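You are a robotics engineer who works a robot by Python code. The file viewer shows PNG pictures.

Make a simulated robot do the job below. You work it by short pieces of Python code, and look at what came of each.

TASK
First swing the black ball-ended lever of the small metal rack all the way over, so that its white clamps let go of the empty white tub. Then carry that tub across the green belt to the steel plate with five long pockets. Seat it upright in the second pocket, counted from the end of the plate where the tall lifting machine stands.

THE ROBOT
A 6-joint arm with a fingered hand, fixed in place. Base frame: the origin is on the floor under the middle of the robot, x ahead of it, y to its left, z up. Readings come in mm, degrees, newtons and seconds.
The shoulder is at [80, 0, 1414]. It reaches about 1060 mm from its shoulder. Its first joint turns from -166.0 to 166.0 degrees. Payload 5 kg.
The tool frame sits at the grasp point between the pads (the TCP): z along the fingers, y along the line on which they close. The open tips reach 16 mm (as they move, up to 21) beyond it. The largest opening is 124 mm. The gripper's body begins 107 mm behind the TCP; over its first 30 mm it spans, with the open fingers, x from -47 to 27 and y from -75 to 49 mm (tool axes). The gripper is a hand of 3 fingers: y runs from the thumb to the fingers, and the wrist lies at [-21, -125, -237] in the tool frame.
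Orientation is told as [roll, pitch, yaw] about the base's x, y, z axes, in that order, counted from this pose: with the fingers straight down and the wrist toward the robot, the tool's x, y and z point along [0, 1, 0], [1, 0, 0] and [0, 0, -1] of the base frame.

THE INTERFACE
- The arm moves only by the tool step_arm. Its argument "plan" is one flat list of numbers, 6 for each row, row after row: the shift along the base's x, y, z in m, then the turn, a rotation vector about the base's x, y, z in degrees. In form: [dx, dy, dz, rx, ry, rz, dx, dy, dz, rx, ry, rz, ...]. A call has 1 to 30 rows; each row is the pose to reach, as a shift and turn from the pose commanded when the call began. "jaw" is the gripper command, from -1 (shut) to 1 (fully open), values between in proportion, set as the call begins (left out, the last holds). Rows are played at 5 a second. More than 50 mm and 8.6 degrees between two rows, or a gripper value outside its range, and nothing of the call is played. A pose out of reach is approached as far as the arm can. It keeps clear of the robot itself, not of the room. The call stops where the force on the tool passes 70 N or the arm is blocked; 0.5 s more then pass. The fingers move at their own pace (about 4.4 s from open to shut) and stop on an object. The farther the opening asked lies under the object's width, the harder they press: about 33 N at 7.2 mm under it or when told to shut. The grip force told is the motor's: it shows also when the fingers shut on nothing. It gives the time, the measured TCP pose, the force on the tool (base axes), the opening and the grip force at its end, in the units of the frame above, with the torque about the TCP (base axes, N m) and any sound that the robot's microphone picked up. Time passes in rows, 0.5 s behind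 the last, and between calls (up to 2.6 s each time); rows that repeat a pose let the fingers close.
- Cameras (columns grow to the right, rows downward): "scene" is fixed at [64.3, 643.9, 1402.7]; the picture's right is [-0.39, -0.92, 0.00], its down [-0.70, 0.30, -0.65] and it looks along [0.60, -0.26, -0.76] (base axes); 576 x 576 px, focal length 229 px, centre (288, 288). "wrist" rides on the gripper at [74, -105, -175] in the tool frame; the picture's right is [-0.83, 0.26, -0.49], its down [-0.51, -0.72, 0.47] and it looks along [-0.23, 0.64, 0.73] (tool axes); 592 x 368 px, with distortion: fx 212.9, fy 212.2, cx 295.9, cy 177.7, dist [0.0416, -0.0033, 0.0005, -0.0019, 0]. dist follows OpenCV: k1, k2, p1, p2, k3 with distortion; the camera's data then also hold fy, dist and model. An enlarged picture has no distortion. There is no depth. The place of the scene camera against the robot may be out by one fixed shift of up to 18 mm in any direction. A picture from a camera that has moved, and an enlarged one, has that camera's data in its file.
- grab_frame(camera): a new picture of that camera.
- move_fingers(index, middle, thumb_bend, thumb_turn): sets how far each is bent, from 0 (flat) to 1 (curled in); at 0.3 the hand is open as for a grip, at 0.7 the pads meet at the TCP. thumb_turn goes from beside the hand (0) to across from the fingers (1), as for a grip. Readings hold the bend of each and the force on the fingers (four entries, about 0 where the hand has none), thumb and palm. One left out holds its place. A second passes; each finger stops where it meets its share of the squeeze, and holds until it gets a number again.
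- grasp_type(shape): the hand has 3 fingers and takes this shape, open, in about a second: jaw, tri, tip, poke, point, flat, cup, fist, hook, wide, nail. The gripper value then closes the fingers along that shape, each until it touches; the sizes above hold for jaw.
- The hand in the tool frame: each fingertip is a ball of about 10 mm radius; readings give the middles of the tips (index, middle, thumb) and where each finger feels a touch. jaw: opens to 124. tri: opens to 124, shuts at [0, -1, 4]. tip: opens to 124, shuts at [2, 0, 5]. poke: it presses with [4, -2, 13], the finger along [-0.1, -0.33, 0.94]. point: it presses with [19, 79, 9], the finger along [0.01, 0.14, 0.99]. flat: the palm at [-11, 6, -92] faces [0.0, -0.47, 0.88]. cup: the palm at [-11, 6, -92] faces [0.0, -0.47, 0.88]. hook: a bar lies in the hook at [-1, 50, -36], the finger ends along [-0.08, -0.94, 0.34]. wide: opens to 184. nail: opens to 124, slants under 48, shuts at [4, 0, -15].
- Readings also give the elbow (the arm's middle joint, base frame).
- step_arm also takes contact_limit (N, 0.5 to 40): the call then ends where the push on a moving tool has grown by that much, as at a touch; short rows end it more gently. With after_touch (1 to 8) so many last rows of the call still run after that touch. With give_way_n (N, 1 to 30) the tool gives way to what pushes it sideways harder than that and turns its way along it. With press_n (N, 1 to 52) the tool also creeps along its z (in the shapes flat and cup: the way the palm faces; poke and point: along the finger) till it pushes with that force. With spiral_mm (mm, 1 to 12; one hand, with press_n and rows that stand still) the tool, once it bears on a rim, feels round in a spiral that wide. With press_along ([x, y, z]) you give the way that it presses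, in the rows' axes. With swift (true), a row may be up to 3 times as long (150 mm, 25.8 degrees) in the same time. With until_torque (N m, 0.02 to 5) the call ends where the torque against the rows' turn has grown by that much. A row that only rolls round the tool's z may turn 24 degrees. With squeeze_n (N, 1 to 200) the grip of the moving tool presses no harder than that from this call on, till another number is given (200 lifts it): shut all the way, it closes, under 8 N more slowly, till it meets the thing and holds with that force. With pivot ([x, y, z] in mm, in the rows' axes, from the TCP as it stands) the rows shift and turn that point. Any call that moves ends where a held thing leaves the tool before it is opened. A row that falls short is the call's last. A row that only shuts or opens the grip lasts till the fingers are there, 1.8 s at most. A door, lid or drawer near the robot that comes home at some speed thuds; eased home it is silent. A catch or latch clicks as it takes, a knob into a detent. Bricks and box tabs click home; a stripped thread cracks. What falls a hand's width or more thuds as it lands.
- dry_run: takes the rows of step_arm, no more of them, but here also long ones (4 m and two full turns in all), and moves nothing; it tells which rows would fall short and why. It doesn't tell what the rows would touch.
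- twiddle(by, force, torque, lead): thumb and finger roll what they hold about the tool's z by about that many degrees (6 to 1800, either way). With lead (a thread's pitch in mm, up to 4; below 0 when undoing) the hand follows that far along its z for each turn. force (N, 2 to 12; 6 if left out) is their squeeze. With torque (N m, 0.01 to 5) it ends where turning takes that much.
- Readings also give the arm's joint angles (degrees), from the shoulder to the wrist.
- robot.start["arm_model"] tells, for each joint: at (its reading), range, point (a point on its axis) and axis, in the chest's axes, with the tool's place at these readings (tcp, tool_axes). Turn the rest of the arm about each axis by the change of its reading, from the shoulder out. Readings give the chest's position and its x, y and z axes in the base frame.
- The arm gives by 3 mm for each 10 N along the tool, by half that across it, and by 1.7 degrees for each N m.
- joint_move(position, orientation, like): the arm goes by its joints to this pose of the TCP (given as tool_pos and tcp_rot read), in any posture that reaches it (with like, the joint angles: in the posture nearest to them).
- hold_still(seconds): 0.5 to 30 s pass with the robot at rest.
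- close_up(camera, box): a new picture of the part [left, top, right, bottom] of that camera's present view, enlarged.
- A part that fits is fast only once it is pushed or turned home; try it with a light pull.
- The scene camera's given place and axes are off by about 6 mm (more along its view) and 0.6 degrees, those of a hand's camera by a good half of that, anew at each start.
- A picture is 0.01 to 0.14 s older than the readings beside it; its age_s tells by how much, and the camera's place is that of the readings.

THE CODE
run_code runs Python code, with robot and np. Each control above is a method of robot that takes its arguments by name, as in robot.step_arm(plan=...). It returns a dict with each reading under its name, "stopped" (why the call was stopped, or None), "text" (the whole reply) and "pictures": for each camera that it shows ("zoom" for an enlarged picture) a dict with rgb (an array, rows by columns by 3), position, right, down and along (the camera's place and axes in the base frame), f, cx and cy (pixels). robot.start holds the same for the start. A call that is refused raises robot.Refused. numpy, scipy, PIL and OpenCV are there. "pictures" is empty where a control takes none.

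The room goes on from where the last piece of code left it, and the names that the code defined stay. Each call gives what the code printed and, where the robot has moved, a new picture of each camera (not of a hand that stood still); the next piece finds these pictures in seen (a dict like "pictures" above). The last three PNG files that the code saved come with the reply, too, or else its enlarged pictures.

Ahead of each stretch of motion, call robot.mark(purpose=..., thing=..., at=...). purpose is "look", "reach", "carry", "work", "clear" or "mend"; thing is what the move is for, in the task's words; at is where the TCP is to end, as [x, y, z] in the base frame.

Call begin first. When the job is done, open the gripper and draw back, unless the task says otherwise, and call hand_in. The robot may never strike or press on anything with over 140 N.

Request:
begin()

```text
The code runs in /workdir/runs/start0.
clock: 0.0
tool_pos: [499.8, 552.4, 1117.3]
tcp_rot: [0.0, 0.0, 0.0]
contact_force: [0.8, 0.2, 0.5]
torque: [0.0, -0.03, 0.03]
gripper_width: 123.8
grasp_force: 0.0
shape: jaw
bend: [0.3, 0.3, 0.3, 0.97]
finger forces: [0.1, 0.0, 0.1, 0.0, 0.1, 0.1]
fingertips: [[8.7, 70.9, 3.8], [-15.9, 72.3, 5.4], [0.0, -71.9, 2.6]]
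joint angles: [-60.8, 42.6, 0.0, 90.3, -33.8, -109.2, 42.6]
elbow: [232.6, 269.5, 1135.8]
chest position: [0.2, -0.3, 1414.4]
chest axes: [[1.0, 0.0, 0.0], [0.0, 1.0, -0.0001], [0.0, 0.0001, 1.0]]
at 0 s; pictures: scene, wrist
```

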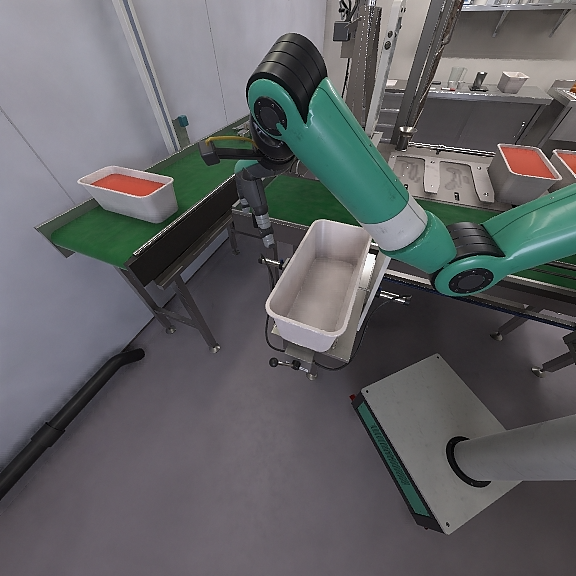

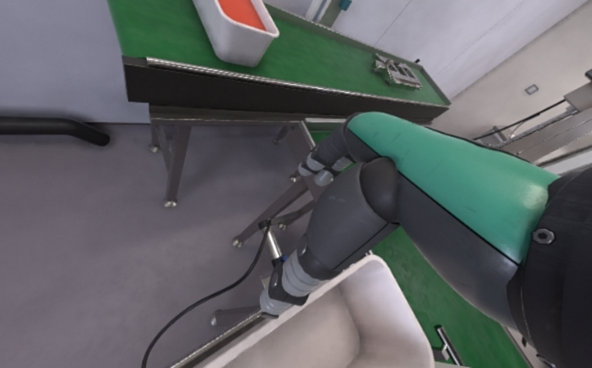

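```python
import json
from PIL import Image
print({k:v for k,v in robot.start.items() if k not in('pictures',)})
for k,p in robot.start['pictures'].items():
    print(k,{a:b for a,b in p.items() if a!='rgb'})
r=robot.close_up(camera='scene',box=[240,300,340,400]); z1=r['pictures']['zoom']; print({a:b for a,b in z1.items() if a!='rgb'}, z1['rgb'].shape)
r=robot.close_up(camera='scene',box=[240,200,420,380]); z2=r['pictures']['zoom']
r=robot.close_up(camera='scene',box=[376,90,576,290]); z3=r['pictures']['zoom']
```

```text
{'stopped': None, 'text': 'clock: 0.0\ntool_pos: [499.8, 552.4, 1117.3]\ntcp_rot: [0.0, 0.0, 0.0]\ncontact_force: [0.8, 0.2, 0.5]\ntorque: [0.0, -0.03, 0.03]\ngripper_width: 123.8\ngrasp_force: 0.0\nshape: jaw\nbend: [0.3, 0.3, 0.3, 0.97]\nfinger forces: [0.1, 0.0, 0.1, 0.0, 0.1, 0.1]\nfingertips: [[8.7, 70.9, 3.8], [-15.9, 72.3, 5.4], [0.0, -71.9, 2.6]]\njoint angles: [-60.8, 42.6, 0.0, 90.3, -33.8, -109.2, 42.6]\nelbow: [232.6, 269.5, 1135.8]\nchest position: [0.2, -0.3, 1414.4]\nchest axes: [[1.0, 0.0, 0.0], [0.0, 1.0, -0.0001], [0.0, 0.0001, 1.0]]', 'clock': 0.0, 'tool_pos': [499.8, 552.4, 1117.3], 'tcp_rot': [0.0, 0.0, 0.0], 'contact_force': [0.8, 0.2, 0.5], 'torque': [0.0, -0.03, 0.03], 'gripper_width': 123.8, 'grasp_force': 0.0, 'shape': 'jaw', 'bend': [0.3, 0.3, 0.3, 0.97], 'finger forces': [0.1, 0.0, 0.1, 0.0, 0.1, 0.1], 'fingertips': [[8.7, 70.9, 3.8], [-15.9, 72.3, 5.4], [0.0, -71.9, 2.6]], 'joint angles': [-60.8, 42.6, 0.0, 90.3, -33.8, -109.2, 42.6], 'elbow': [232.6, 269.5, 1135.8], 'chest position': [0.2, -0.3, 1414.4], 'chest axes': [[1.0, 0.0, 0.0], [0.0, 1.0, -0.0001], [0.0, 0.0001, 1.0]], 'arm_model': {'at': [-60.8, 42.6, 0.0, 90.29, -33.79, -109.17, 42.62], 'range': [[-164.0, 164.0], [-66.0, 124.0], [0.0, 0.0], [2.0, 147.0], [-164.0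, 164.0], [-115.0, 55.0], [-172.0, 172.0]], 'point': [[80.0, -0.1, 106.9], [80.0, -0.1, 0.2], [121.1, 73.5, -91.5], [231.3, 270.6, -278.5], [286.5, 369.4, -227.3], [376.0, 529.5, -57.0], [418.1, 529.5, -112.9]], 'axis': [[0.0, 0.0001, -1.0], [0.8729, -0.4879, 0.0], [0.0, 0.0, 0.0], [0.8729, -0.4879, 0.0], [0.3575, 0.6395, 0.6806], [0.5408, -0.7359, 0.4075], [0.6019, 0.0001, -0.7986]], 'slides': [False, False, False, False, False, False, False], 'tcp': [500.8, 550.8, -294.5], 'tool_axes': [[0.0, 1.0, 0.0001], [1.0, 0.0, 0.0001], [0.0001, 0.0001, -1.0]]}}
scene {'position': array([  64.3,  643.9, 1402.7]), 'right': array([-0.3938, -0.9192,  0.    ]), 'down': array([-0.6986,  0.2993, -0.6499]), 'along': array([ 0.5974, -0.256 , -0.76  ]), 'f': 229.3, 'cx': 288.0, 'cy': 288.0, 'age_s': 0.082}
wrist {'position': array([ 394.4,  624.9, 1293.7]), 'right': array([ 0.2622, -0.8308,  0.491 ]), 'down': array([-0.7214, -0.5066, -0.472 ]), 'along': array([ 0.6409, -0.2305, -0.7322]), 'f': 212.9, 'cx': 295.9, 'cy': 177.7, 'fy': 212.2, 'dist': array([ 0.0416, -0.0033,  0.0005, -0.0019,  0.    ]), 'model': 'radial', 'age_s': 0.048}
{'position': array([  64.3,  643.9, 1402.7]), 'right': array([-0.3938, -0.9192,  0.    ]), 'down': array([-0.6986,  0.2993, -0.6499]), 'along': array([ 0.5974, -0.256 , -0.76  ]), 'f': 1320.7, 'cx': 276.5, 'cy': -69.1, 'age_s': 0.082} (576, 576, 3)
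at 0 s; pictures: 002_zoom.png, 003_zoom.png, 004_zoom.png
```

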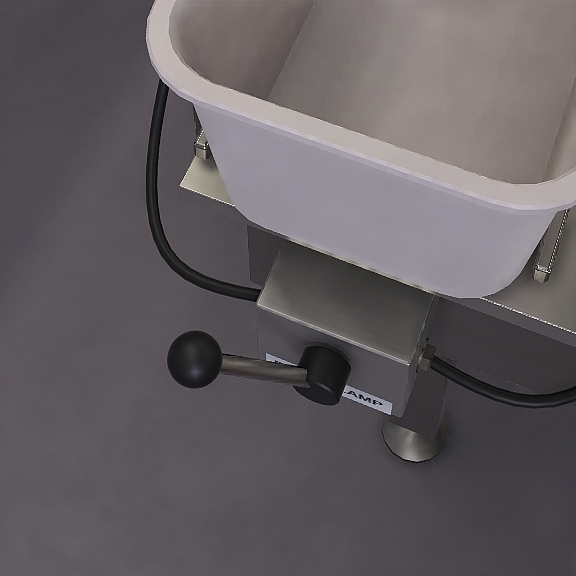

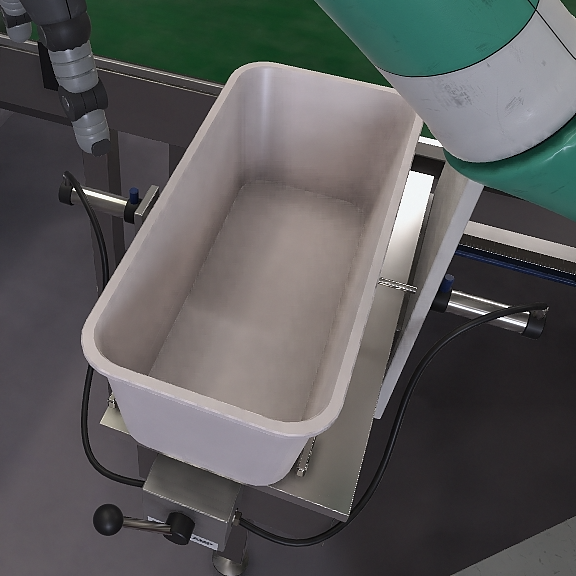

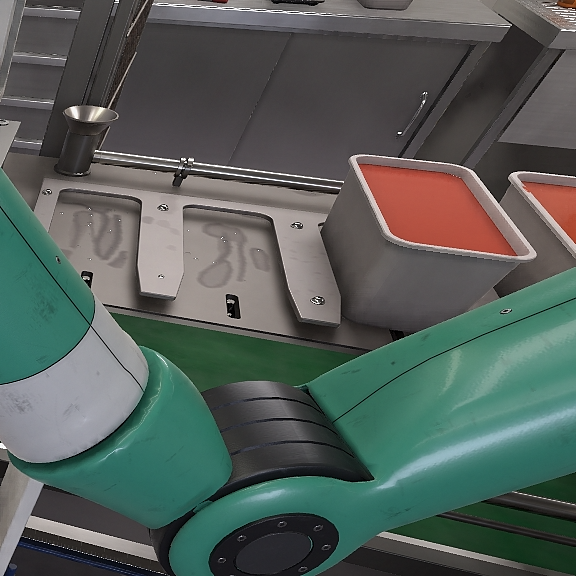

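```python
r=robot.close_up(camera='scene',box=[262,335,322,395]); z4=r['pictures']['zoom']
r=robot.close_up(camera='scene',box=[300,0,576,276]); z5=r['pictures']['zoom']
r=robot.close_up(camera='wrist',box=[120,170,480,368]); z6=r['pictures']['zoom']
```

```text
at 0 s; pictures: 005_zoom.png, 006_zoom.png, 007_zoom.png
```

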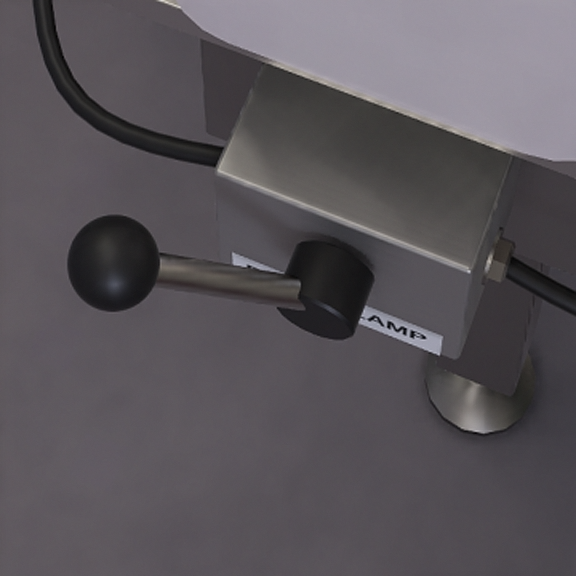

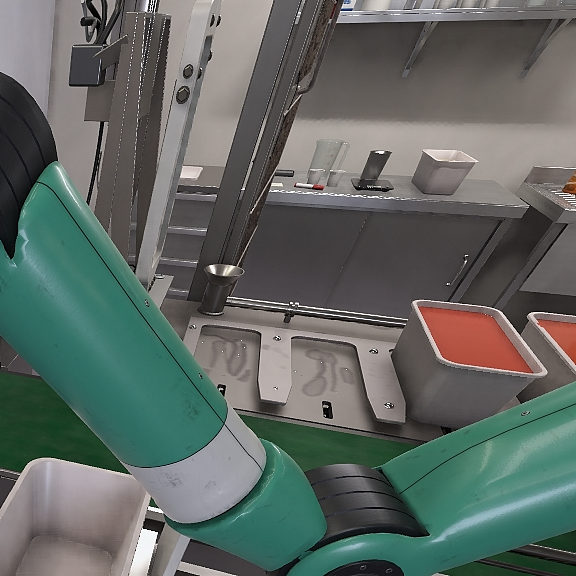

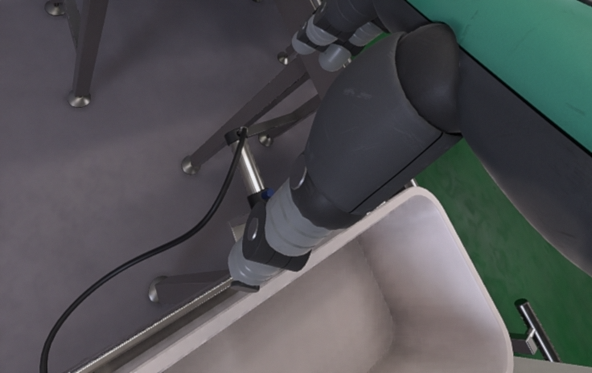

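```python
import cv2
def ray(p,u,v):
    if 'dist' in p and p.get('dist') is not None:
        K=np.array([[p['f'],0,p['cx']],[0,p.get('fy',p['f']),p['cy']],[0,0,1]],float)
        xy=cv2.undistortPoints(np.array([[[u,v]]],float),K,np.array(p['dist'],float))[0,0]
    else:
        xy=[(u-p['cx'])/p['f'],(v-p['cy'])/p.get('fy',p['f'])]
    d=np.array(p['along'])+xy[0]*np.array(p['right'])+xy[1]*np.array(p['down'])
    return np.array(p['position'],float), d/np.linalg.norm(d)
def atz(p,u,v,z):
    o,d=ray(p,u,v); return o+d*(z-o[2])/d[2]
def tri(*obs):
    A=np.zeros((3,3));b=np.zeros(3);R=[]
    for p,u,v in obs:
        o,d=ray(p,u,v);M=np.eye(3)-np.outer(d,d);A+=M;b+=M@o;R.append((o,M))
    X=np.linalg.solve(A,b)
    return X.round(1),[round(float(np.linalg.norm(M@(X-o))),1) for o,M in R]
def proj(p,X):
    X=np.atleast_2d(np.array(X,float))-np.array(p['position'])
    x=X@np.array(p['right']);y=X@np.array(p['down']);z=X@np.array(p['along'])
    x=x/z;y=y/z
    if 'dist' in p and p.get('dist') is not None:
        k1,k2,p1,p2,k3=p['dist'];r2=x*x+y*y;s=1+k1*r2+k2*r2*r2+k3*r2**3
        x,y=x*s+2*p1*x*y+p2*(r2+2*x*x),y*s+p1*(r2+2*y*y)+2*p2*x*y
    return np.stack([p['cx']+p['f']*x,p['cy']+p.get('fy',p['f'])*y],1)
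def zoom(cam,box):
    return robot.close_up(camera=cam,box=[int(b) for b in box])['pictures']['zoom']
S0=robot.start['pictures']['scene'];W0=robot.start['pictures']['wrist']
a1=zoom('scene',[250,208,346,304])
a2=zoom('wrist',[240,205,336,265])
a3=zoom('wrist',[320,240,480,340])
for a in (a1,a2,a3): print({k:b for k,b in a.items() if k!='rgb'},a['rgb'].shape)
```

```text
{'position': array([  64.3,  643.9, 1402.7]), 'right': array([-0.3938, -0.9192,  0.    ]), 'down': array([-0.6986,  0.2993, -0.6499]), 'along': array([ 0.5974, -0.256 , -0.76  ]), 'f': 1375.7, 'cx': 228.0, 'cy': 480.0, 'age_s': 0.082} (576, 576, 3)
{'position': array([ 394.4,  624.9, 1293.7]), 'right': array([ 0.2622, -0.8308,  0.491 ]), 'down': array([-0.7214, -0.5066, -0.472 ]), 'along': array([ 0.6409, -0.2305, -0.7322]), 'f': 1318.3, 'cx': 344.0, 'cy': -166.8, 'age_s': 0.048} (373, 592, 3)
{'position': array([ 394.4,  624.9, 1293.7]), 'right': array([ 0.2622, -0.8308,  0.491 ]), 'down': array([-0.7214, -0.5066, -0.472 ]), 'along': array([ 0.6409, -0.2305, -0.7322]), 'f': 808.0, 'cx': -89.5, 'cy': -230.5, 'age_s': 0.048} (373, 592, 3)
at 0 s; pictures: 008_zoom.png, 009_zoom.png, 010_zoom.png
```

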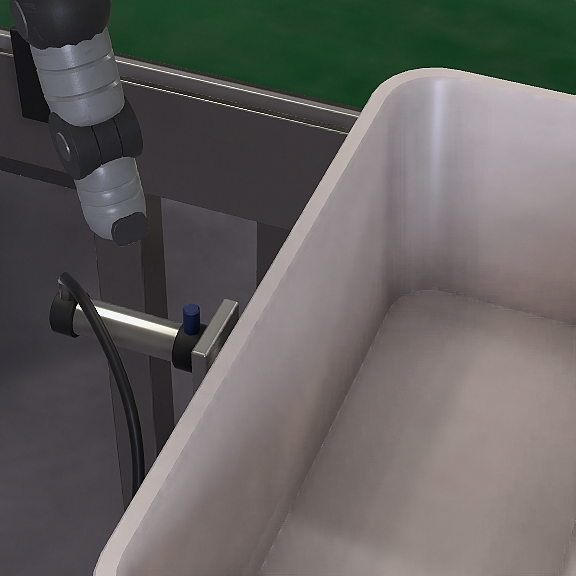

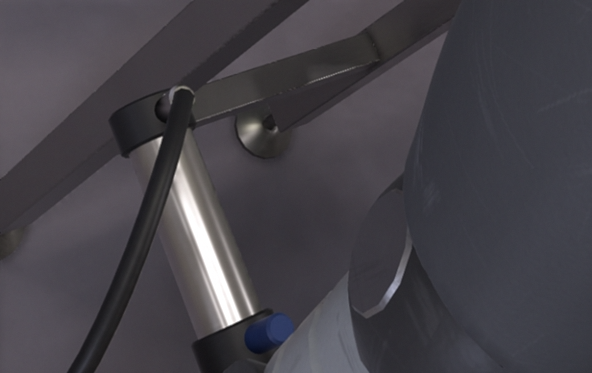

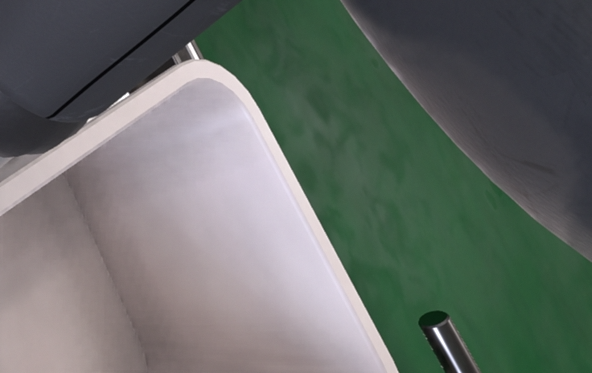

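```python
print('blue',tri((a1,191,309),(a2,280,327)))
print('hose',tri((a1,65,276),(a2,182,93)))
print('rim corner',tri((a1,405,76),(a3,212,68)))
for z in (980,1000,1020,1040,1060):
    print(z)
    print(' scene left edge',[atz(a1,*q,z).round(0)[:2] for q in [(370,100),(241,318),(104,552)]],' wrist',[atz(a3,*q,z).round(0)[:2] for q in [(170,68),(0,183)]])
    print(' scene far edge',[atz(a1,*q,z).round(0)[:2] for q in [(470,72),(575,95)]],' wrist',[atz(a3,*q,z).round(0)[:2] for q in [(255,100),(398,370)]])
```

```text
blue (array([530.3, 472.3, 943.5]), [9.2, 9.2])
hose (array([579.9, 522.9, 943. ]), [11.2, 11.2])
rim corner (array([ 588.4,  324.3, 1001.6]), [4.9, 4.9])
980
 scene left edge [array([610., 328.]), array([482., 458.]), array([382., 560.])]  wrist [array([587., 338.]), array([497., 426.])]
 scene far edge [array([612., 267.]), array([571., 226.])]  wrist [array([595., 278.]), array([499., 183.])]
1000
 scene left edge [array([584., 343.]), array([463., 467.]), array([367., 564.])]  wrist [array([574., 356.]), array([490., 439.])]
 scene far edge [array([586., 284.]), array([547., 246.])]  wrist [array([582., 300.]), array([493., 211.])]
1020
 scene left edge [array([559., 358.]), array([443., 476.]), array([352., 568.])]  wrist [array([562., 375.]), array([484., 452.])]
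 scene far edge [array([560., 302.]), array([523., 266.])]  wrist [array([569., 322.]), array([486., 239.])]
1040
 scene left edge [array([533., 373.]), array([423., 485.]), array([337., 572.])]  wrist [array([550., 393.]), array([477., 464.])]
 scene far edge [array([534., 320.]), array([499., 285.])]  wrist [array([557., 344.]), array([479., 268.])]
1060
 scene left edge [array([507., 388.]), array([403., 494.]), array([322., 576.])]  wrist [array([538., 411.]), array([471., 477.])]
 scene far edge [array([509., 338.]), array([475., 305.])]  wrist [array([544., 366.]), array([473., 296.])]
at 0 s; pictures: none, as the robot has not moved
```

```python
from scipy.spatial.transform import Rotation as Rot
R0=np.array([[0,1,0],[1,0,0],[0,0,-1]],float).T
def Rtool(rpy): return Rot.from_euler('xyz',rpy,degrees=True).as_matrix()@R0
def tips(r): return np.array(r['tool_pos'])+np.array(r['fingertips'])@Rtool(r['tcp_rot']).T
def show(p,name,pts=(),lines=(),circ=(),scale=1):
    im=np.ascontiguousarray(p['rgb']).copy()
    if scale!=1: im=cv2.resize(im,None,fx=scale,fy=scale,interpolation=cv2.INTER_CUBIC)
    for X in pts:
        q=proj(p,X)[0]*scale; cv2.drawMarker(im,(int(round(q[0])),int(round(q[1]))),(255,255,0),cv2.MARKER_CROSS,9,1)
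    for L in lines:
        q=proj(p,L)*scale; cv2.polylines(im,[np.round(q*16).astype(np.int32)],False,(255,0,0),1,cv2.LINE_AA,4)
    for X,rad in circ:
        d=np.array(X)-p['position'];d/=np.linalg.norm(d);e1=np.cross(d,[0.1,0.2,1]);e1/=np.linalg.norm(e1);e2=np.cross(d,e1)
        t=np.linspace(0,2*np.pi,40);L=np.array(X)+rad*(np.outer(np.cos(t),e1)+np.outer(np.sin(t),e2))
        q=proj(p,L)*scale; cv2.polylines(im,[np.round(q*16).astype(np.int32)],False,(0,255,255),1,cv2.LINE_AA,4)
    Image.fromarray(im).save(name)
T0=tips(robot.start);print(T0)
b1=zoom('scene',[205,160,301,256])
show(b1,'b1.png',circ=[(t,10) for t in T0])
b2=zoom('wrist',[230,140,390,330])
show(b2,'b2.png',circ=[(t,10) for t in T0],scale=2)
b3=zoom('scene',[325,240,421,336])
show(b3,'b3.png')
```

```text
[[ 570.7  561.1 1113.5]
 [ 572.1  536.5 1111.9]
 [ 427.9  552.4 1114.7]]
at 0 s; pictures: b1.png, b2.png, b3.png
```

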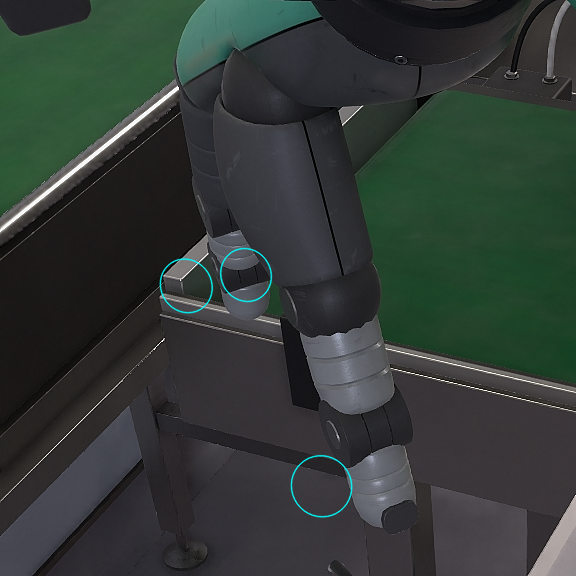

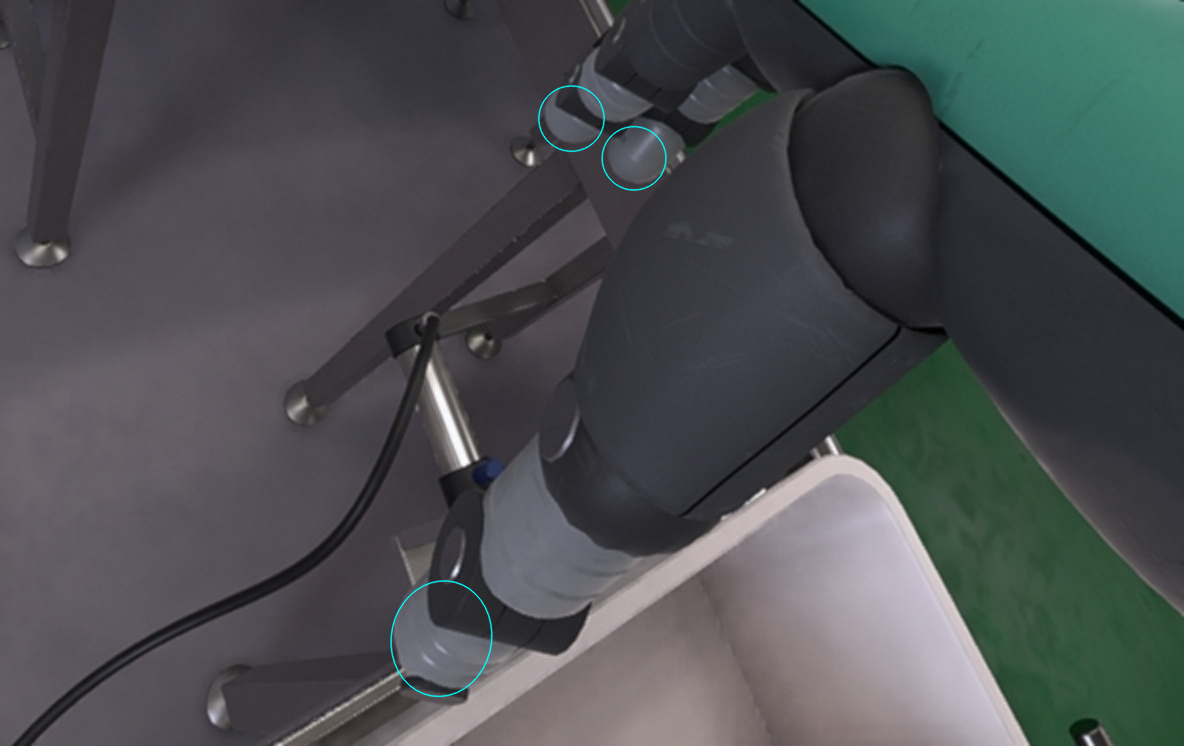

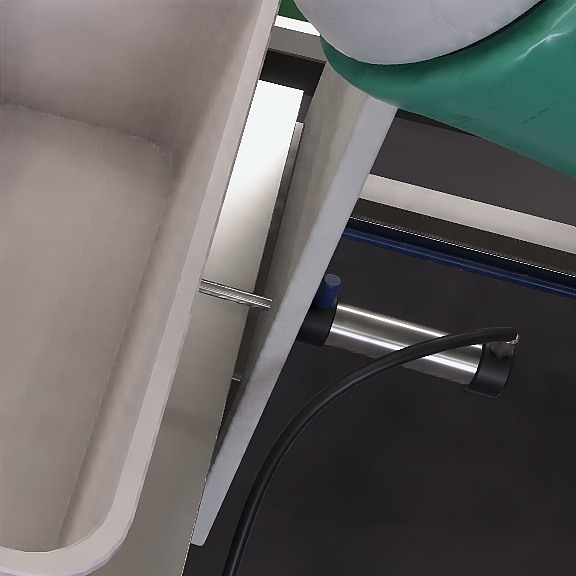

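```python
c1=zoom('scene',[120,240,250,370])
c2=zoom('wrist',[70,40,250,220])
show(c1,'c1.png',scale=2);show(c2,'c2.png',scale=2)
```

```text
at 0 s; pictures: c1.png, c2.png
```

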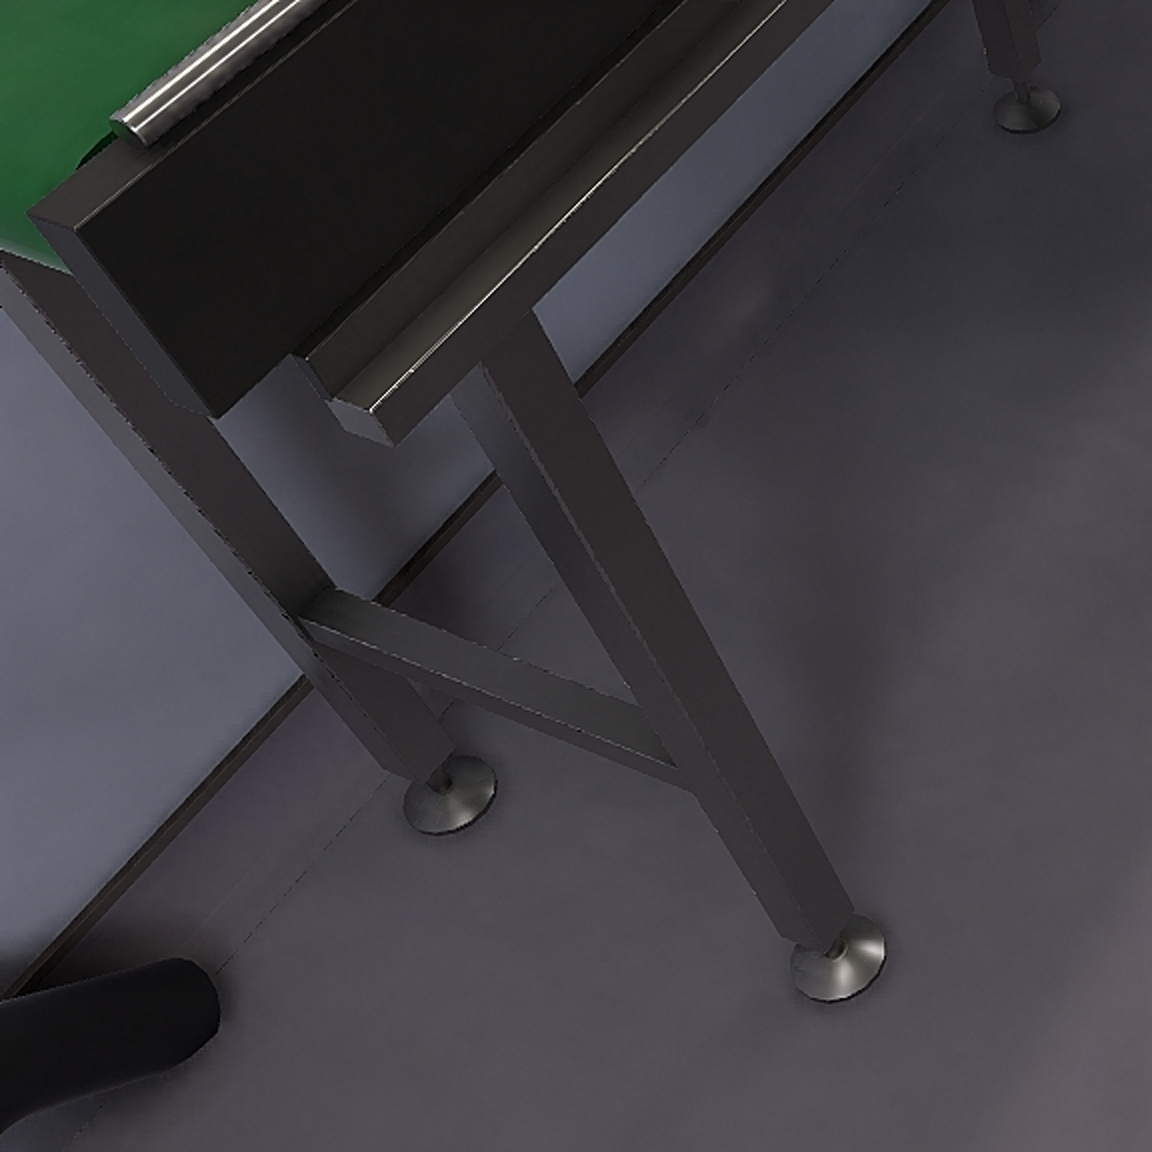

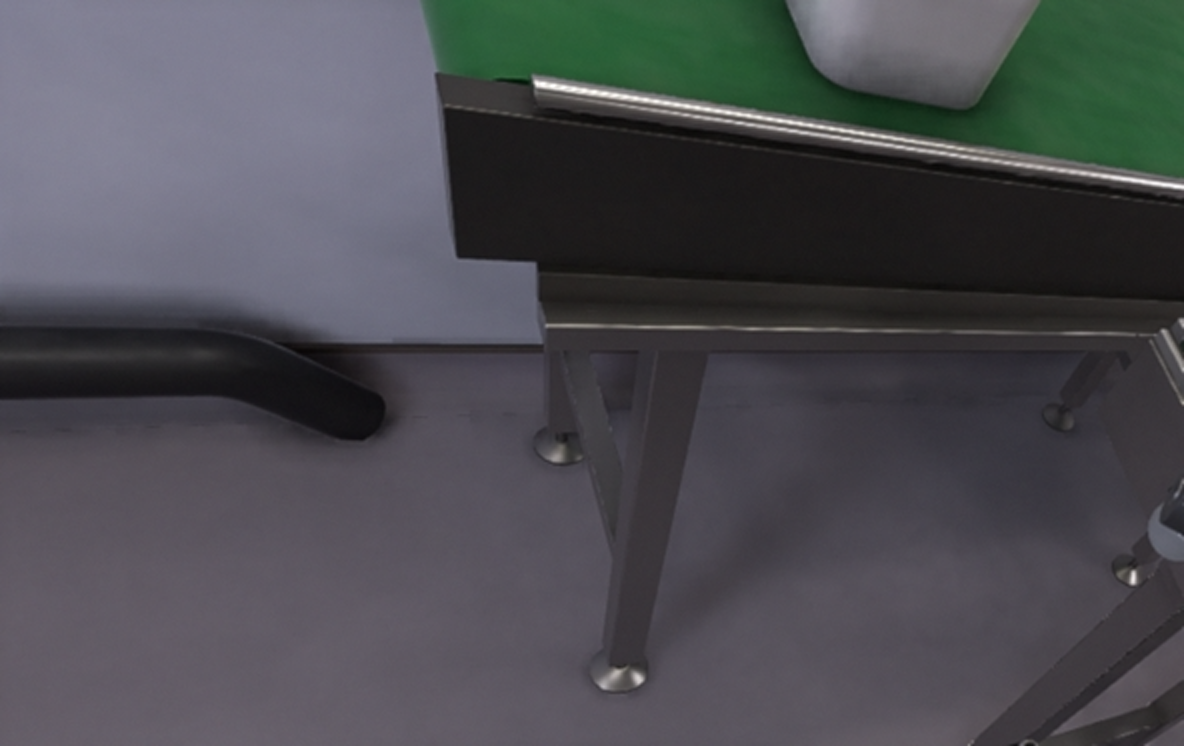

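```python
from scipy.optimize import least_squares
def isS(p): return np.allclose(p['position'],S0['position'],atol=0.2)
def corr(p,par):
    q=dict(p)
    if isS(p):
        R=Rot.from_rotvec(np.radians(par[3:6])).as_matrix(); q['position']=p['position']+par[:3]
    else:
        C=np.stack([p['right'],p['down'],p['along']],1)
        R=Rot.from_rotvec(C@np.radians(par[9:12])).as_matrix(); q['position']=p['position']+C@par[6:9]
    for k in('right','down','along'): q[k]=R@p[k]
    return q
F={ # name: (obs list, known dict)
'thumb':([(b1,384,499,3),(b2,443/2,637/2,3)],{0:(T0[2,0],1),1:(T0[2,1],1),2:(T0[2,2],1)}),
'index':([(b1,246,296,3),(b2,574/2,114/2,2)],{0:(T0[0,0],1),1:(T0[0,1],1),2:(T0[0,2],1)}),
'middle':([(b2,638/2,152/2,2)],{0:(T0[1,0],1),1:(T0[1,1],1),2:(T0[1,2],1)}),
'blue':([(a1,191,309,1.5),(a2,280,327,1.5)],{}),
'hose':([(a1,65,276,3),(a2,182,93,3)],{}),
'f1':([(c1,839/2,957/2,1.5),(c2,619/2,672/2,1.5)],{2:(5,3)}),
'f2':([(c1,450/2,794/2,1.5),(c2,560/2,445/2,1.5)],{2:(5,3)}),
'f3':([(c1,1027/2,110/2,1.5),(c2,1131/2,570/2,1.5)],{2:(5,3)}),
'k1':([(c1,76/2,229/2,1),(c2,444/2,105/2,1)],{}),
'k2':([(c1,218/2,418/2,1),(c2,457/2,257/2,1)],{}),
'k3':([(c1,371/2,410/2,1),(c2,547/2,326/2,1)],{}),
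'k4':([(c1,27/2,214/2,1),(c2,436/2,72/2,1)],{}),
}
def ba(F,verbose=True):
    names=list(F)
    X0=[]
    for n in names:
        ob,kn=F[n]
        if len(kn)==3: X0.append([kn[i][0] for i in range(3)])
        elif len(ob)>1: X0.append(tri(*[o[:3] for o in ob])[0])
        else: X0.append(atz(*ob[0][:3],kn[2][0]))
    sig=np.array([12,12,12,.45,.45,.45,2,2,2.5,.25,.25,.25])
    def res(x,det=False):
        par=x[:12];X=x[12:].reshape(-1,3);r=list(par/sig);D={}
        for n,P in zip(names,X):
            ob,kn=F[n];rr=[]
            for p,u,v,s in ob: rr+=list((proj(corr(p,par),P)[0]-[u,v])/s)
            for i,(m,s) in kn.items(): rr.append((P[i]-m)/s)
            r+=rr;D[n]=(P.round(1),np.round(rr,1))
        return D if det else np.array(r)
    s=least_squares(res,np.r_[np.zeros(12),np.ravel(X0)],loss='soft_l1',f_scale=2,x_scale='jac')
    D=res(s.x,True)
    if verbose:
        print('par',s.x[:12].round(2)); print('sd',np.sqrt(np.diag(np.linalg.inv(s.jac.T@s.jac)))[:12].round(2))
        for n in D: print(n,*D[n])
    return s.x[:12],{n:D[n][0] for n in D}
PAR,PX=ba(F)
C=lambda p:corr(p,PAR)
for z in (1000,1010,1020,1030):
    print(z)
    print(' scene left edge',[atz(C(a1),*q,z).round(0)[:2] for q in [(370,100),(241,318),(104,552)]],' wrist',[atz(C(a3),*q,z).round(0)[:2] for q in [(170,68),(0,183)]])
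    print(' scene far edge',[atz(C(a1),*q,z).round(0)[:2] for q in [(470,72),(575,95)]],' wrist',[atz(C(a3),*q,z).round(0)[:2] for q in [(255,100),(398,370)]])
```

```text
par [ 1.030e+00  2.125e+01  1.610e+01  6.600e-01  3.900e-01 -2.600e-01
 -7.100e-01  1.260e+00  1.260e+00  4.000e-02  2.000e-02 -2.200e-01]
sd [5.11 3.4  3.56 0.31 0.25 0.35 1.09 1.19 1.93 0.21 0.21 0.26]
thumb [ 427.6  552.7 1114.4] [ 0.7 -0.7 -0.6 -0.3 -0.3  0.3 -0.3]
index [ 570.8  560.8 1113.7] [-0.6  0.4  0.2  0.2  0.1 -0.3  0.2]
middle [ 572.4  536.5 1112.2] [-0.3  0.4  0.3 -0.   0.3]
blue [519.7 491.2 965.7] [ 0.1 -0.  -0.  -0. ]
hose [566.1 539.9 965.9] [-0.6  0.3  0.3  0.2]
f1 [877.2 854.6   4.8] [-0.3 -0.2  0.1  0.7 -0.1]
f2 [1137.9 1109.8    5.3] [-0.9  0.3  1.7  1.   0.1]
f3 [1742.2  469.2    5.1] [  2.   -0.1 -21.4 -46.4   0. ]
k1 [758.8 930.5 900.2] [ 0.2  0.2  0.  -0.4]
k2 [758.7 930.8 793.7] [-0.1 -0.1  0.   0.2]
k3 [768.1 882.9 765.9] [-0.2 -0.1  0.1  0.4]
k4 [776.1 947.7 899.3] [ 0.1  0.1  0.  -0.2]
1000
 scene left edge [array([593., 360.]), array([471., 486.]), array([374., 586.])]  wrist [array([574., 357.]), array([490., 439.])]
 scene far edge [array([594., 301.]), array([553., 262.])]  wrist [array([582., 301.]), array([493., 212.])]
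1010
 scene left edge [array([580., 367.]), array([461., 491.]), array([367., 588.])]  wrist [array([568., 366.]), array([487., 446.])]
 scene far edge [array([581., 309.]), array([542., 271.])]  wrist [array([576., 312.]), array([490., 226.])]
1020
 scene left edge [array([568., 375.]), array([452., 495.]), array([360., 590.])]  wrist [array([562., 375.]), array([484., 452.])]
 scene far edge [array([568., 318.]), array([530., 281.])]  wrist [array([569., 323.]), array([486., 240.])]
1030
 scene left edge [array([555., 382.]), array([442., 499.]), array([352., 592.])]  wrist [array([556., 385.]), array([480., 458.])]
 scene far edge [array([556., 327.]), array([519., 290.])]  wrist [array([563., 334.]), array([483., 254.])]
at 0 s; pictures: none, as the robot has not moved
```

```python
np.set_printoptions(suppress=True,linewidth=160)
F['f3']=([(c1,1027/2,110/2,1.5),(c2,1059/2,417/2,1.5)],{2:(5,3)})
PAR,PX=ba(F)
for z in (1015,1020,1025,1030):
    print(z)
    print(' scene left edge',[atz(C(a1),*q,z).round(0)[:2] for q in [(370,100),(241,318),(104,552)]],' wrist',[atz(C(a3),*q,z).round(0)[:2] for q in [(170,68),(0,183)]])
    print(' scene far edge',[atz(C(a1),*q,z).round(0)[:2] for q in [(470,72),(575,95)]],' wrist',[atz(C(a3),*q,z).round(0)[:2] for q in [(255,100),(398,370)]])
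ANG=-45.0
def axes(a): a=np.radians(a); return np.array([[np.cos(a),np.sin(a),0],[-np.sin(a),np.cos(a),0],[0,0,1]])
M=axes(ANG)
toR=lambda X:np.array(X,float)@M.T
toB=lambda U:np.array(U,float)@M
def ortho(p,z,ur,vr,s=2.0,name=None,step=50):
    # picture: up = +u, left = +v
    us=np.arange(ur[1],ur[0],-1/s);vs=np.arange(vr[1],vr[0],-1/s)
    V,U=np.meshgrid(vs,us);P=toB(np.stack([U.ravel(),V.ravel(),np.full(U.size,z)],1))
    q=proj(C(p),P).astype(np.float32)
    im=cv2.remap(np.ascontiguousarray(p['rgb']),q[:,0].reshape(U.shape),q[:,1].reshape(U.shape),cv2.INTER_CUBIC)
    for u in np.arange(np.ceil(ur[0]/step)*step,ur[1],step):
        y=int(round((ur[1]-u)*s));im[y,::6]=(255,255,0);cv2.putText(im,str(int(u)),(2,y-2),0,0.4,(255,255,0),1)
    for v in np.arange(np.ceil(vr[0]/step)*step,vr[1],step):
        x=int(round((vr[1]-v)*s));im[::6,x]=(255,255,0);cv2.putText(im,str(int(v)),(x+2,12),0,0.4,(255,255,0),1)
    if name: Image.fromarray(im).save(name)
    return im
ortho(z2,1022,(-299,220),(401,820),2,'o1.png')
ortho(z3,890,(451,1250),(-399,520),1.2,'o2.png')
```

```text
par [ 2.37 14.27 10.38  0.56  0.09  0.6  -0.86  0.72  1.28 -0.11  0.08 -0.01]
sd [4.74 2.9  3.19 0.28 0.22 0.3  1.09 1.17 1.92 0.21 0.21 0.23]
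thumb [ 427.6  552.5 1114.5] [ 0.3 -0.4 -0.2 -0.2 -0.3  0.1 -0.2]
index [ 570.8  561.  1113.7] [ 0.   0.2 -0.1 -0.1  0.1 -0.1  0.2]
middle [ 572.3  536.4 1112.2] [-0.4  0.3  0.2 -0.1  0.3]
blue [517.  493.7 971.6] [-0.1  0.1  0.1  0. ]
hose [563.4 541.2 970.7] [-0.3  0.2  0.2  0.1]
f1 [880.9 856.3   5.1] [ 0.1  0.1 -0.  -0.3  0. ]
f2 [1139.8 1114.5    5. ] [-0.1  0.   0.2  0.2  0. ]
f3 [1760.8  490.6    5. ] [-0.1 -0.1  0.1  0.2 -0. ]
k1 [769.4 937.2 890.1] [-0. -0.  0.  0.]
k2 [767.9 936.5 783.5] [-0.  -0.   0.   0.1]
k3 [776.6 887.3 756.7] [ 0.2  0.1 -0.1 -0.3]
k4 [788.  955.5 888.3] [-0.1 -0.1 -0.   0.2]
1015
 scene left edge [array([579., 373.]), array([459., 492.]), array([365., 586.])]  wrist [array([564., 371.]), array([485., 449.])]
 scene far edge [array([580., 316.]), array([542., 278.])]  wrist [array([571., 317.]), array([486., 233.])]
1020
 scene left edge [array([572., 376.]), array([454., 494.]), array([361., 587.])]  wrist [array([561., 375.]), array([483., 452.])]
 scene far edge [array([574., 320.]), array([536., 283.])]  wrist [array([568., 323.]), array([485., 240.])]
1025
 scene left edge [array([566., 380.]), array([449., 497.]), array([357., 588.])]  wrist [array([558., 380.]), array([481., 455.])]
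 scene far edge [array([567., 324.]), array([530., 287.])]  wrist [array([565., 329.]), array([483., 247.])]
1030
 scene left edge [array([559., 383.]), array([445., 499.]), array([354., 589.])]  wrist [array([555., 385.]), array([480., 458.])]
 scene far edge [array([561., 329.]), array([524., 292.])]  wrist [array([562., 334.]), array([481., 255.])]
at 0 s; pictures: o1.png, o2.png
```

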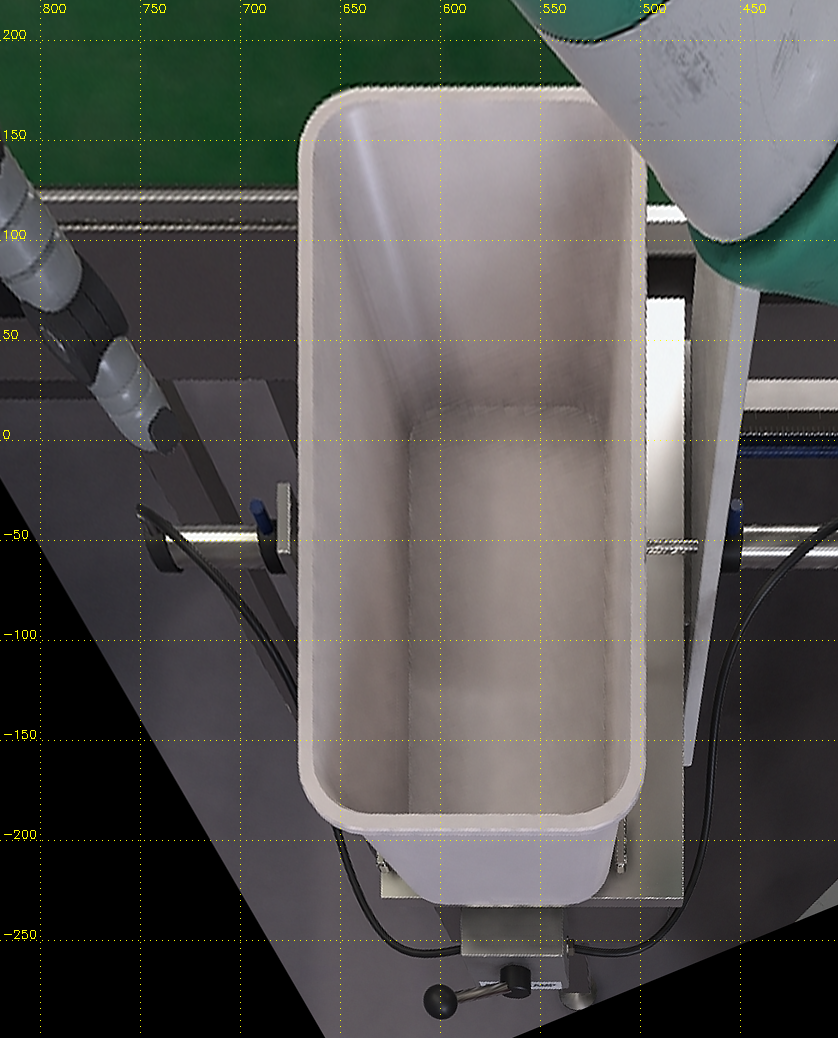

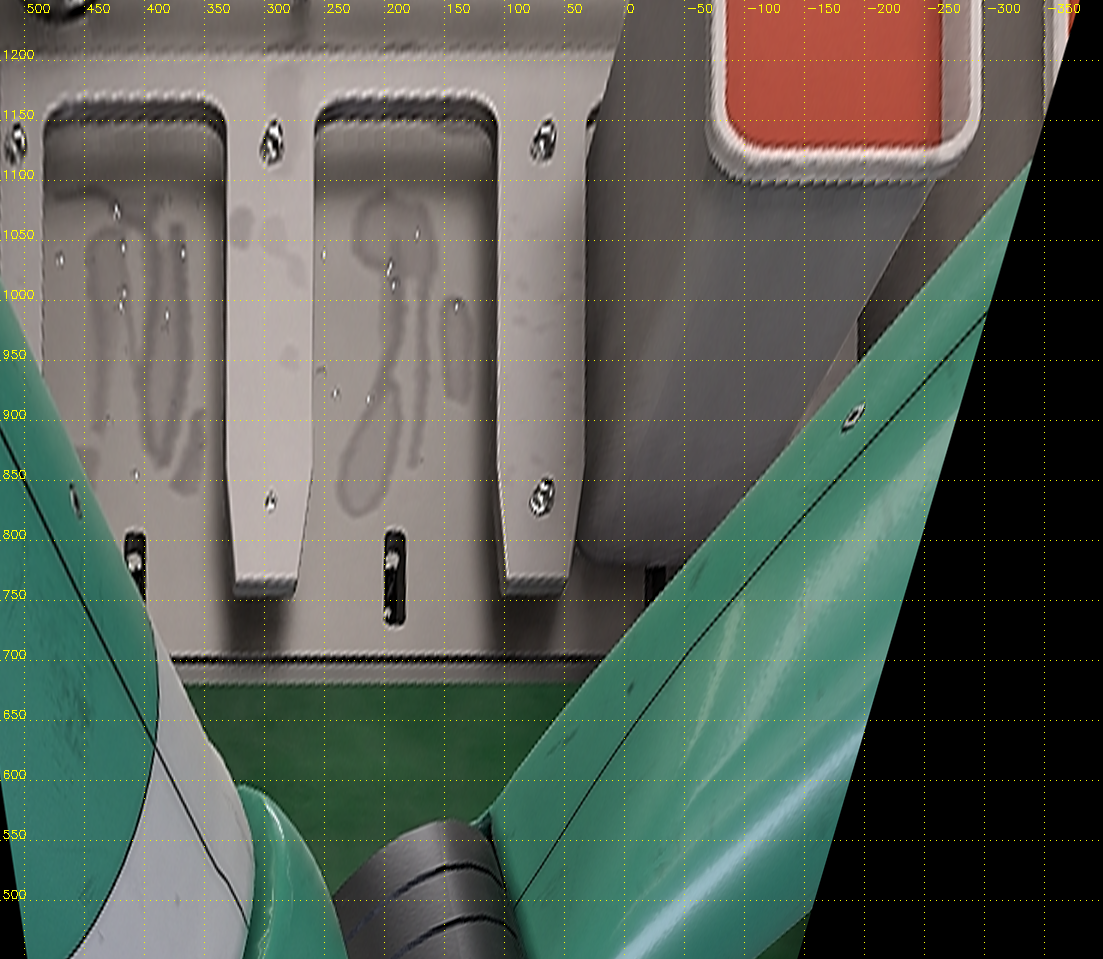

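```python
AM=robot.start['arm_model'];CH=np.array([0.2,-0.3,1414.4])
def fk(q):
    R=np.eye(3);t=np.zeros(3);pts=[]
    for i in range(7):
        p=np.array(AM['point'][i]);a=np.array(AM['axis'][i]);pts.append(R@p+t+CH)
        if np.linalg.norm(a)>0:
            Ri=Rot.from_rotvec(a/np.linalg.norm(a)*np.radians(q[i]-AM['at'][i])).as_matrix()
            t=t+R@(p-Ri@p);R=R@Ri
    return R@np.array(AM['tcp'])+t+CH,R@np.array(AM['tool_axes']).T,pts
IDX=[0,1,3,4,5,6];LO=np.array(AM['range'])[IDX,0];HI=np.array(AM['range'])[IDX,1]
def ik(P,R,q0):
    def f(x):
        q=np.zeros(7);q[IDX]=x;p,r,_=fk(q)
        return np.r_[p-P,300*Rot.from_matrix(r@R.T).as_rotvec()]
    s=least_squares(f,np.clip(np.array(q0)[IDX],LO+.01,HI-.01),bounds=(LO,HI));q=np.zeros(7);q[IDX]=s.x
    return q,np.linalg.norm(s.fun)
U=M[0];V=M[1];Z=M[2]
def rv(a,d): return Rot.from_rotvec(np.array(a)*np.radians(d)).as_matrix()
def ori(yaw,tilt=0,roll=0):
    # tilt: fingers point toward +u ; roll: about +u
    return rv(U,roll)@rv(V,-tilt)@rv(Z,yaw)@R0
def rep(Pr,R,q0):
    q,e=ik(toB(Pr),R,q0);p,r,pts=fk(q)
    print(np.round(Pr),'err %.1f'%e,'q',q.round(0),'elbow',toR(pts[3]).round(0),'wrist',toR(pts[5]).round(0),'cam',toR(p+r@[74,-105,-175]).round(0));return q
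q0=robot.start['joint angles']
print(toR(robot.start['tool_pos']),toR(ori(45,25)[:,2]))
rep(toR(robot.start['tool_pos']),ori(0),q0)
for yaw in (45,20,0):
  for tilt in (20,30):
    print(yaw,tilt)
    rep([-280,625,1000],ori(yaw,tilt),q0);rep([-243,624,915],ori(yaw,tilt),q0);rep([-243,536,915],ori(yaw,tilt),q0)
print('tub')
for tilt in (0,15,30):
    q=q0
    for P in ([-195,580,1090],[-190,580,995],[-190,580,1100],[0,580,1100],[200,560,1100],[450,350,1100],[712,209,1080],[712,209,995]):
        q=rep(P,ori(-45,tilt),q)
    print()
```

```text
[ -37.19381669  744.01775516 1117.3       ] [ 0.42261826 -0.         -0.90630779]
[ -37.  744. 1117.] err 0.0 q [ -61.   43.    0.   90.  -34. -109.   43.] elbow [ -28.  354. 1135.] wrist [-110.  641. 1355.] cam [-164.  722. 1292.]
45 20
[-280  625 1000] err 0.0 q [-87.  32.   0.  87. -38. -98.  23.] elbow [-114.  247. 1085.] wrist [-341.  500. 1230.] cam [-409.  520. 1139.]
[-243  624  915] err 0.0 q [-84.  25.   0.  85. -36. -89.  26.] elbow [ -77.  221. 1056.] wrist [-304.  499. 1145.] cam [-372.  519. 1054.]
[-243  536  915] err 0.0 q [-91.  16.   0.  98. -39. -96.  28.] elbow [ -54.  165. 1028.] wrist [-304.  411. 1145.] cam [-372.  431. 1054.]
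45 30
[-280  625 1000] err 0.0 q [-90.  35.   0.  79. -46. -99.  20.] elbow [-134.  250. 1099.] wrist [-380.  500. 1216.] cam [-432.  520. 1115.]
[-243  624  915] err 0.0 q [-87.  28.   0.  78. -44. -91.  25.] elbow [ -99.  229. 1068.] wrist [-343.  499. 1131.] cam [-395.  519. 1030.]
[-243  536  915] err 0.0 q [-93.  20.   0.  91. -46. -99.  26.] elbow [ -75.  174. 1037.] wrist [-343.  411. 1131.] cam [-395.  431. 1030.]
20 20
[-280  625 1000] err 0.0 q [ -90.   37.    0.   76.  -50. -104.   47.] elbow [-141.  253. 1105.] wrist [-393.  503. 1212.] cam [-445.  561. 1126.]
[-243  624  915] err 0.0 q [-88.  30.   0.  74. -49. -97.  52.] elbow [-107.  233. 1074.] wrist [-356.  502. 1127.] cam [-408.  560. 1041.]
[-243  536  915] err 0.0 q [ -94.   21.    0.   88.  -51. -104.   52.] elbow [ -83.  178. 1041.] wrist [-356.  414. 1127.] cam [-408.  472. 1041.]
20 30
[-280  625 1000] err 0.0 q [ -92.   40.    0.   67.  -58. -104.   46.] elbow [-160.  256. 1120.] wrist [-428.  503. 1189.] cam [-464.  561. 1096.]
[-243  624  915] err 0.0 q [-90.  33.   0.  65. -56. -98.  52.] elbow [-129.  241. 1090.] wrist [-391.  502. 1104.] cam [-427.  560. 1011.]
[-243  536  915] err 0.0 q [ -96.   24.    0.   80.  -58. -106.   50.] elbow [-104.  185. 1052.] wrist [-391.  414. 1104.] cam [-427.  472. 1011.]
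0 20
[-280  625 1000] err 0.0 q [ -91.   42.    0.   64.  -56. -111.   67.] elbow [-166.  270. 1135.] wrist [-430.  522. 1198.] cam [-459.  603. 1121.]
[-243  624  915] err 0.0 q [ -89.   36.    0.   62.  -53. -104.   73.] elbow [-135.  255. 1103.] wrist [-393.  521. 1113.] cam [-422.  602. 1036.]
[-243  536  915] err 0.0 q [ -95.   26.    0.   78.  -55. -113.   71.] elbow [-112.  198. 1061.] wrist [-393.  433. 1113.] cam [-422.  514. 1036.]
0 30
[-280  625 1000] err 0.0 q [ -93.   46.    0.   52.  -62. -111.   68.] elbow [-187.  275. 1156.] wrist [-462.  522. 1169.] cam [-477.  603. 1088.]
[-243  624  915] err 0.0 q [ -91.   41.    0.   49.  -60. -105.   75.] elbow [-160.  266. 1127.] wrist [-425.  521. 1084.] cam [-440.  602. 1003.]
[-243  536  915] err 0.0 q [ -97.   30.    0.   68.  -62. -114.   71.] elbow [-133.  205. 1075.] wrist [-425.  433. 1084.] cam [-440.  514. 1003.]
tub
[-195  580 1090] err 145.3 q [ -82.   33.    0.   88.  -48. -115.   95.] elbow [ -98.  264. 1088.] wrist [-300.  533. 1242.] cam [-304.  644. 1210.]
[-190  580  995] err 98.5 q [ -81.   32.    0.   78.  -40. -115.  105.] elbow [ -92.  263. 1085.] wrist [-303.  555. 1173.] cam [-298.  661. 1127.]
[-190  580 1100] err 149.3 q [ -82.   33.    0.   90.  -49. -115.   93.] elbow [ -96.  263. 1086.] wrist [-294.  529. 1250.] cam [-298.  641. 1219.]
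[   0  580 1100] err 117.2 q [ -65.   22.    0.  110.  -53. -115.   73.] elbow [  -8.  235. 1043.] wrist [-111.  517. 1260.] cam [-104.  626. 1224.]
[ 200  560 1100] err 67.1 q [ -43.   21.    0.  117.  -48. -115.   55.] elbow [  63.  240. 1040.] wrist [  72.  515. 1288.] cam [  90.  618. 1238.]
[ 450  350 1100] err 18.7 q [  -1.   16.    0.  133.  -29. -115.   25.] elbow [ 163.  165. 1026.] wrist [ 320.  325. 1321.] cam [ 341.  421. 1261.]
[ 712  209 1080] err 0.0 q [ 31.  33.   0. 102.  -8. -99.  10.] elbow [ 307.  118. 1086.] wrist [ 587.  188. 1318.] cam [ 607.  283. 1255.]
[712 209 995] err 0.0 q [ 31.  26.   0.  98.  -8. -88.  12.] elbow [ 269.  109. 1060.] wrist [ 587.  188. 1233.] cam [ 607.  283. 1170.]

[-195  580 1090] err 139.6 q [ -85.   35.    0.   81.  -64. -115.   89.] elbow [-118.  263. 1097.] wrist [-343.  529. 1221.] cam [-338.  640. 1189.]
[-190  580  995] err 65.6 q [ -85.   70.    0.    2.  -39. -115.  130.] elbow [-203.  365. 1309.] wrist [-421.  623. 1158.] cam [-373.  711. 1100.]
[-190  580 1100] err 103.2 q [ -84.   77.    0.    2.  -42. -115.  123.] elbow [-201.  379. 1359.] wrist [-423.  655. 1250.] cam [-383.  746. 1191.]
[   0  580 1100] err 166.8 q [ -68.   75.    0.    2.  -48. -115.  112.] elbow [-106.  434. 1346.] wrist [-244.  756. 1226.] cam [-188.  832. 1160.]
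[ 200  560 1100] err 214.1 q [ -49.   75.    0.    2.  -53. -112.   99.] elbow [  26.  467. 1346.] wrist [  -0.  816. 1226.] cam [  66.  872. 1150.]
[ 450  350 1100] err 323.3 q [-13.  76.   0.   2. -51. -98.  71.] elbow [ 278.  404. 1353.] wrist [ 467.  702. 1238.] cam [ 516.  735. 1139.]
[ 712  209 1080] err 227.4 q [ 28.  82.   0.   2. -19. -63.  24.] elbow [ 455.  179. 1394.] wrist [ 800.  286. 1314.] cam [ 813.  369. 1234.]
[712 209 995] err 214.0 q [ 27.  73.   0.   2. -24. -52.  30.] elbow [ 446.  182. 1332.] wrist [ 775.  288. 1199.] cam [ 793.  369. 1119.]

[-195  580 1090] err 130.3 q [ -88.   35.    0.   76.  -79. -115.   82.] elbow [-128.  256. 1099.] wrist [-371.  518. 1193.] cam [-357.  629. 1164.]
[-190  580  995] err 46.9 q [ -87.   66.    0.    2.  -49. -115.  130.] elbow [-210.  349. 1285.] wrist [-430.  592. 1113.] cam [-383.  687. 1068.]
[-190  580 1100] err 102.5 q [ -86.   73.    0.    2.  -53. -115.  122.] elbow [-211.  365. 1333.] wrist [-438.  627. 1202.] cam [-397.  725. 1156.]
[   0  580 1100] err 151.7 q [ -71.   71.    0.    2.  -60. -115.  114.] elbow [-121.  420. 1314.] wrist [-271.  724. 1166.] cam [-209.  809. 1117.]
[ 200  560 1100] err 198.9 q [ -54.   69.    0.    2.  -67. -115.  107.] elbow [  -5.  454. 1304.] wrist [ -57.  785. 1148.] cam [  27.  848. 1098.]
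[ 450  350 1100] err 325.3 q [ -22.   64.    0.    2.  -76. -102.  100.] elbow [ 209.  415. 1266.] wrist [ 333.  709. 1078.] cam [ 429.  739. 1022.]
[ 712  209 1080] err 267.9 q [ 19.  75.   0.   2. -55. -57.  60.] elbow [ 425.  239. 1345.] wrist [ 738.  395. 1223.] cam [ 795.  455. 1142.]
[712 209 995] err 242.0 q [ 16.  59.   0.   2. -89. -51.  99.] elbow [ 385.  241. 1235.] wrist [ 649.  389. 1023.] cam [728. 448. 962.]
at 0 s; pictures: none, as the robot has not moved
```

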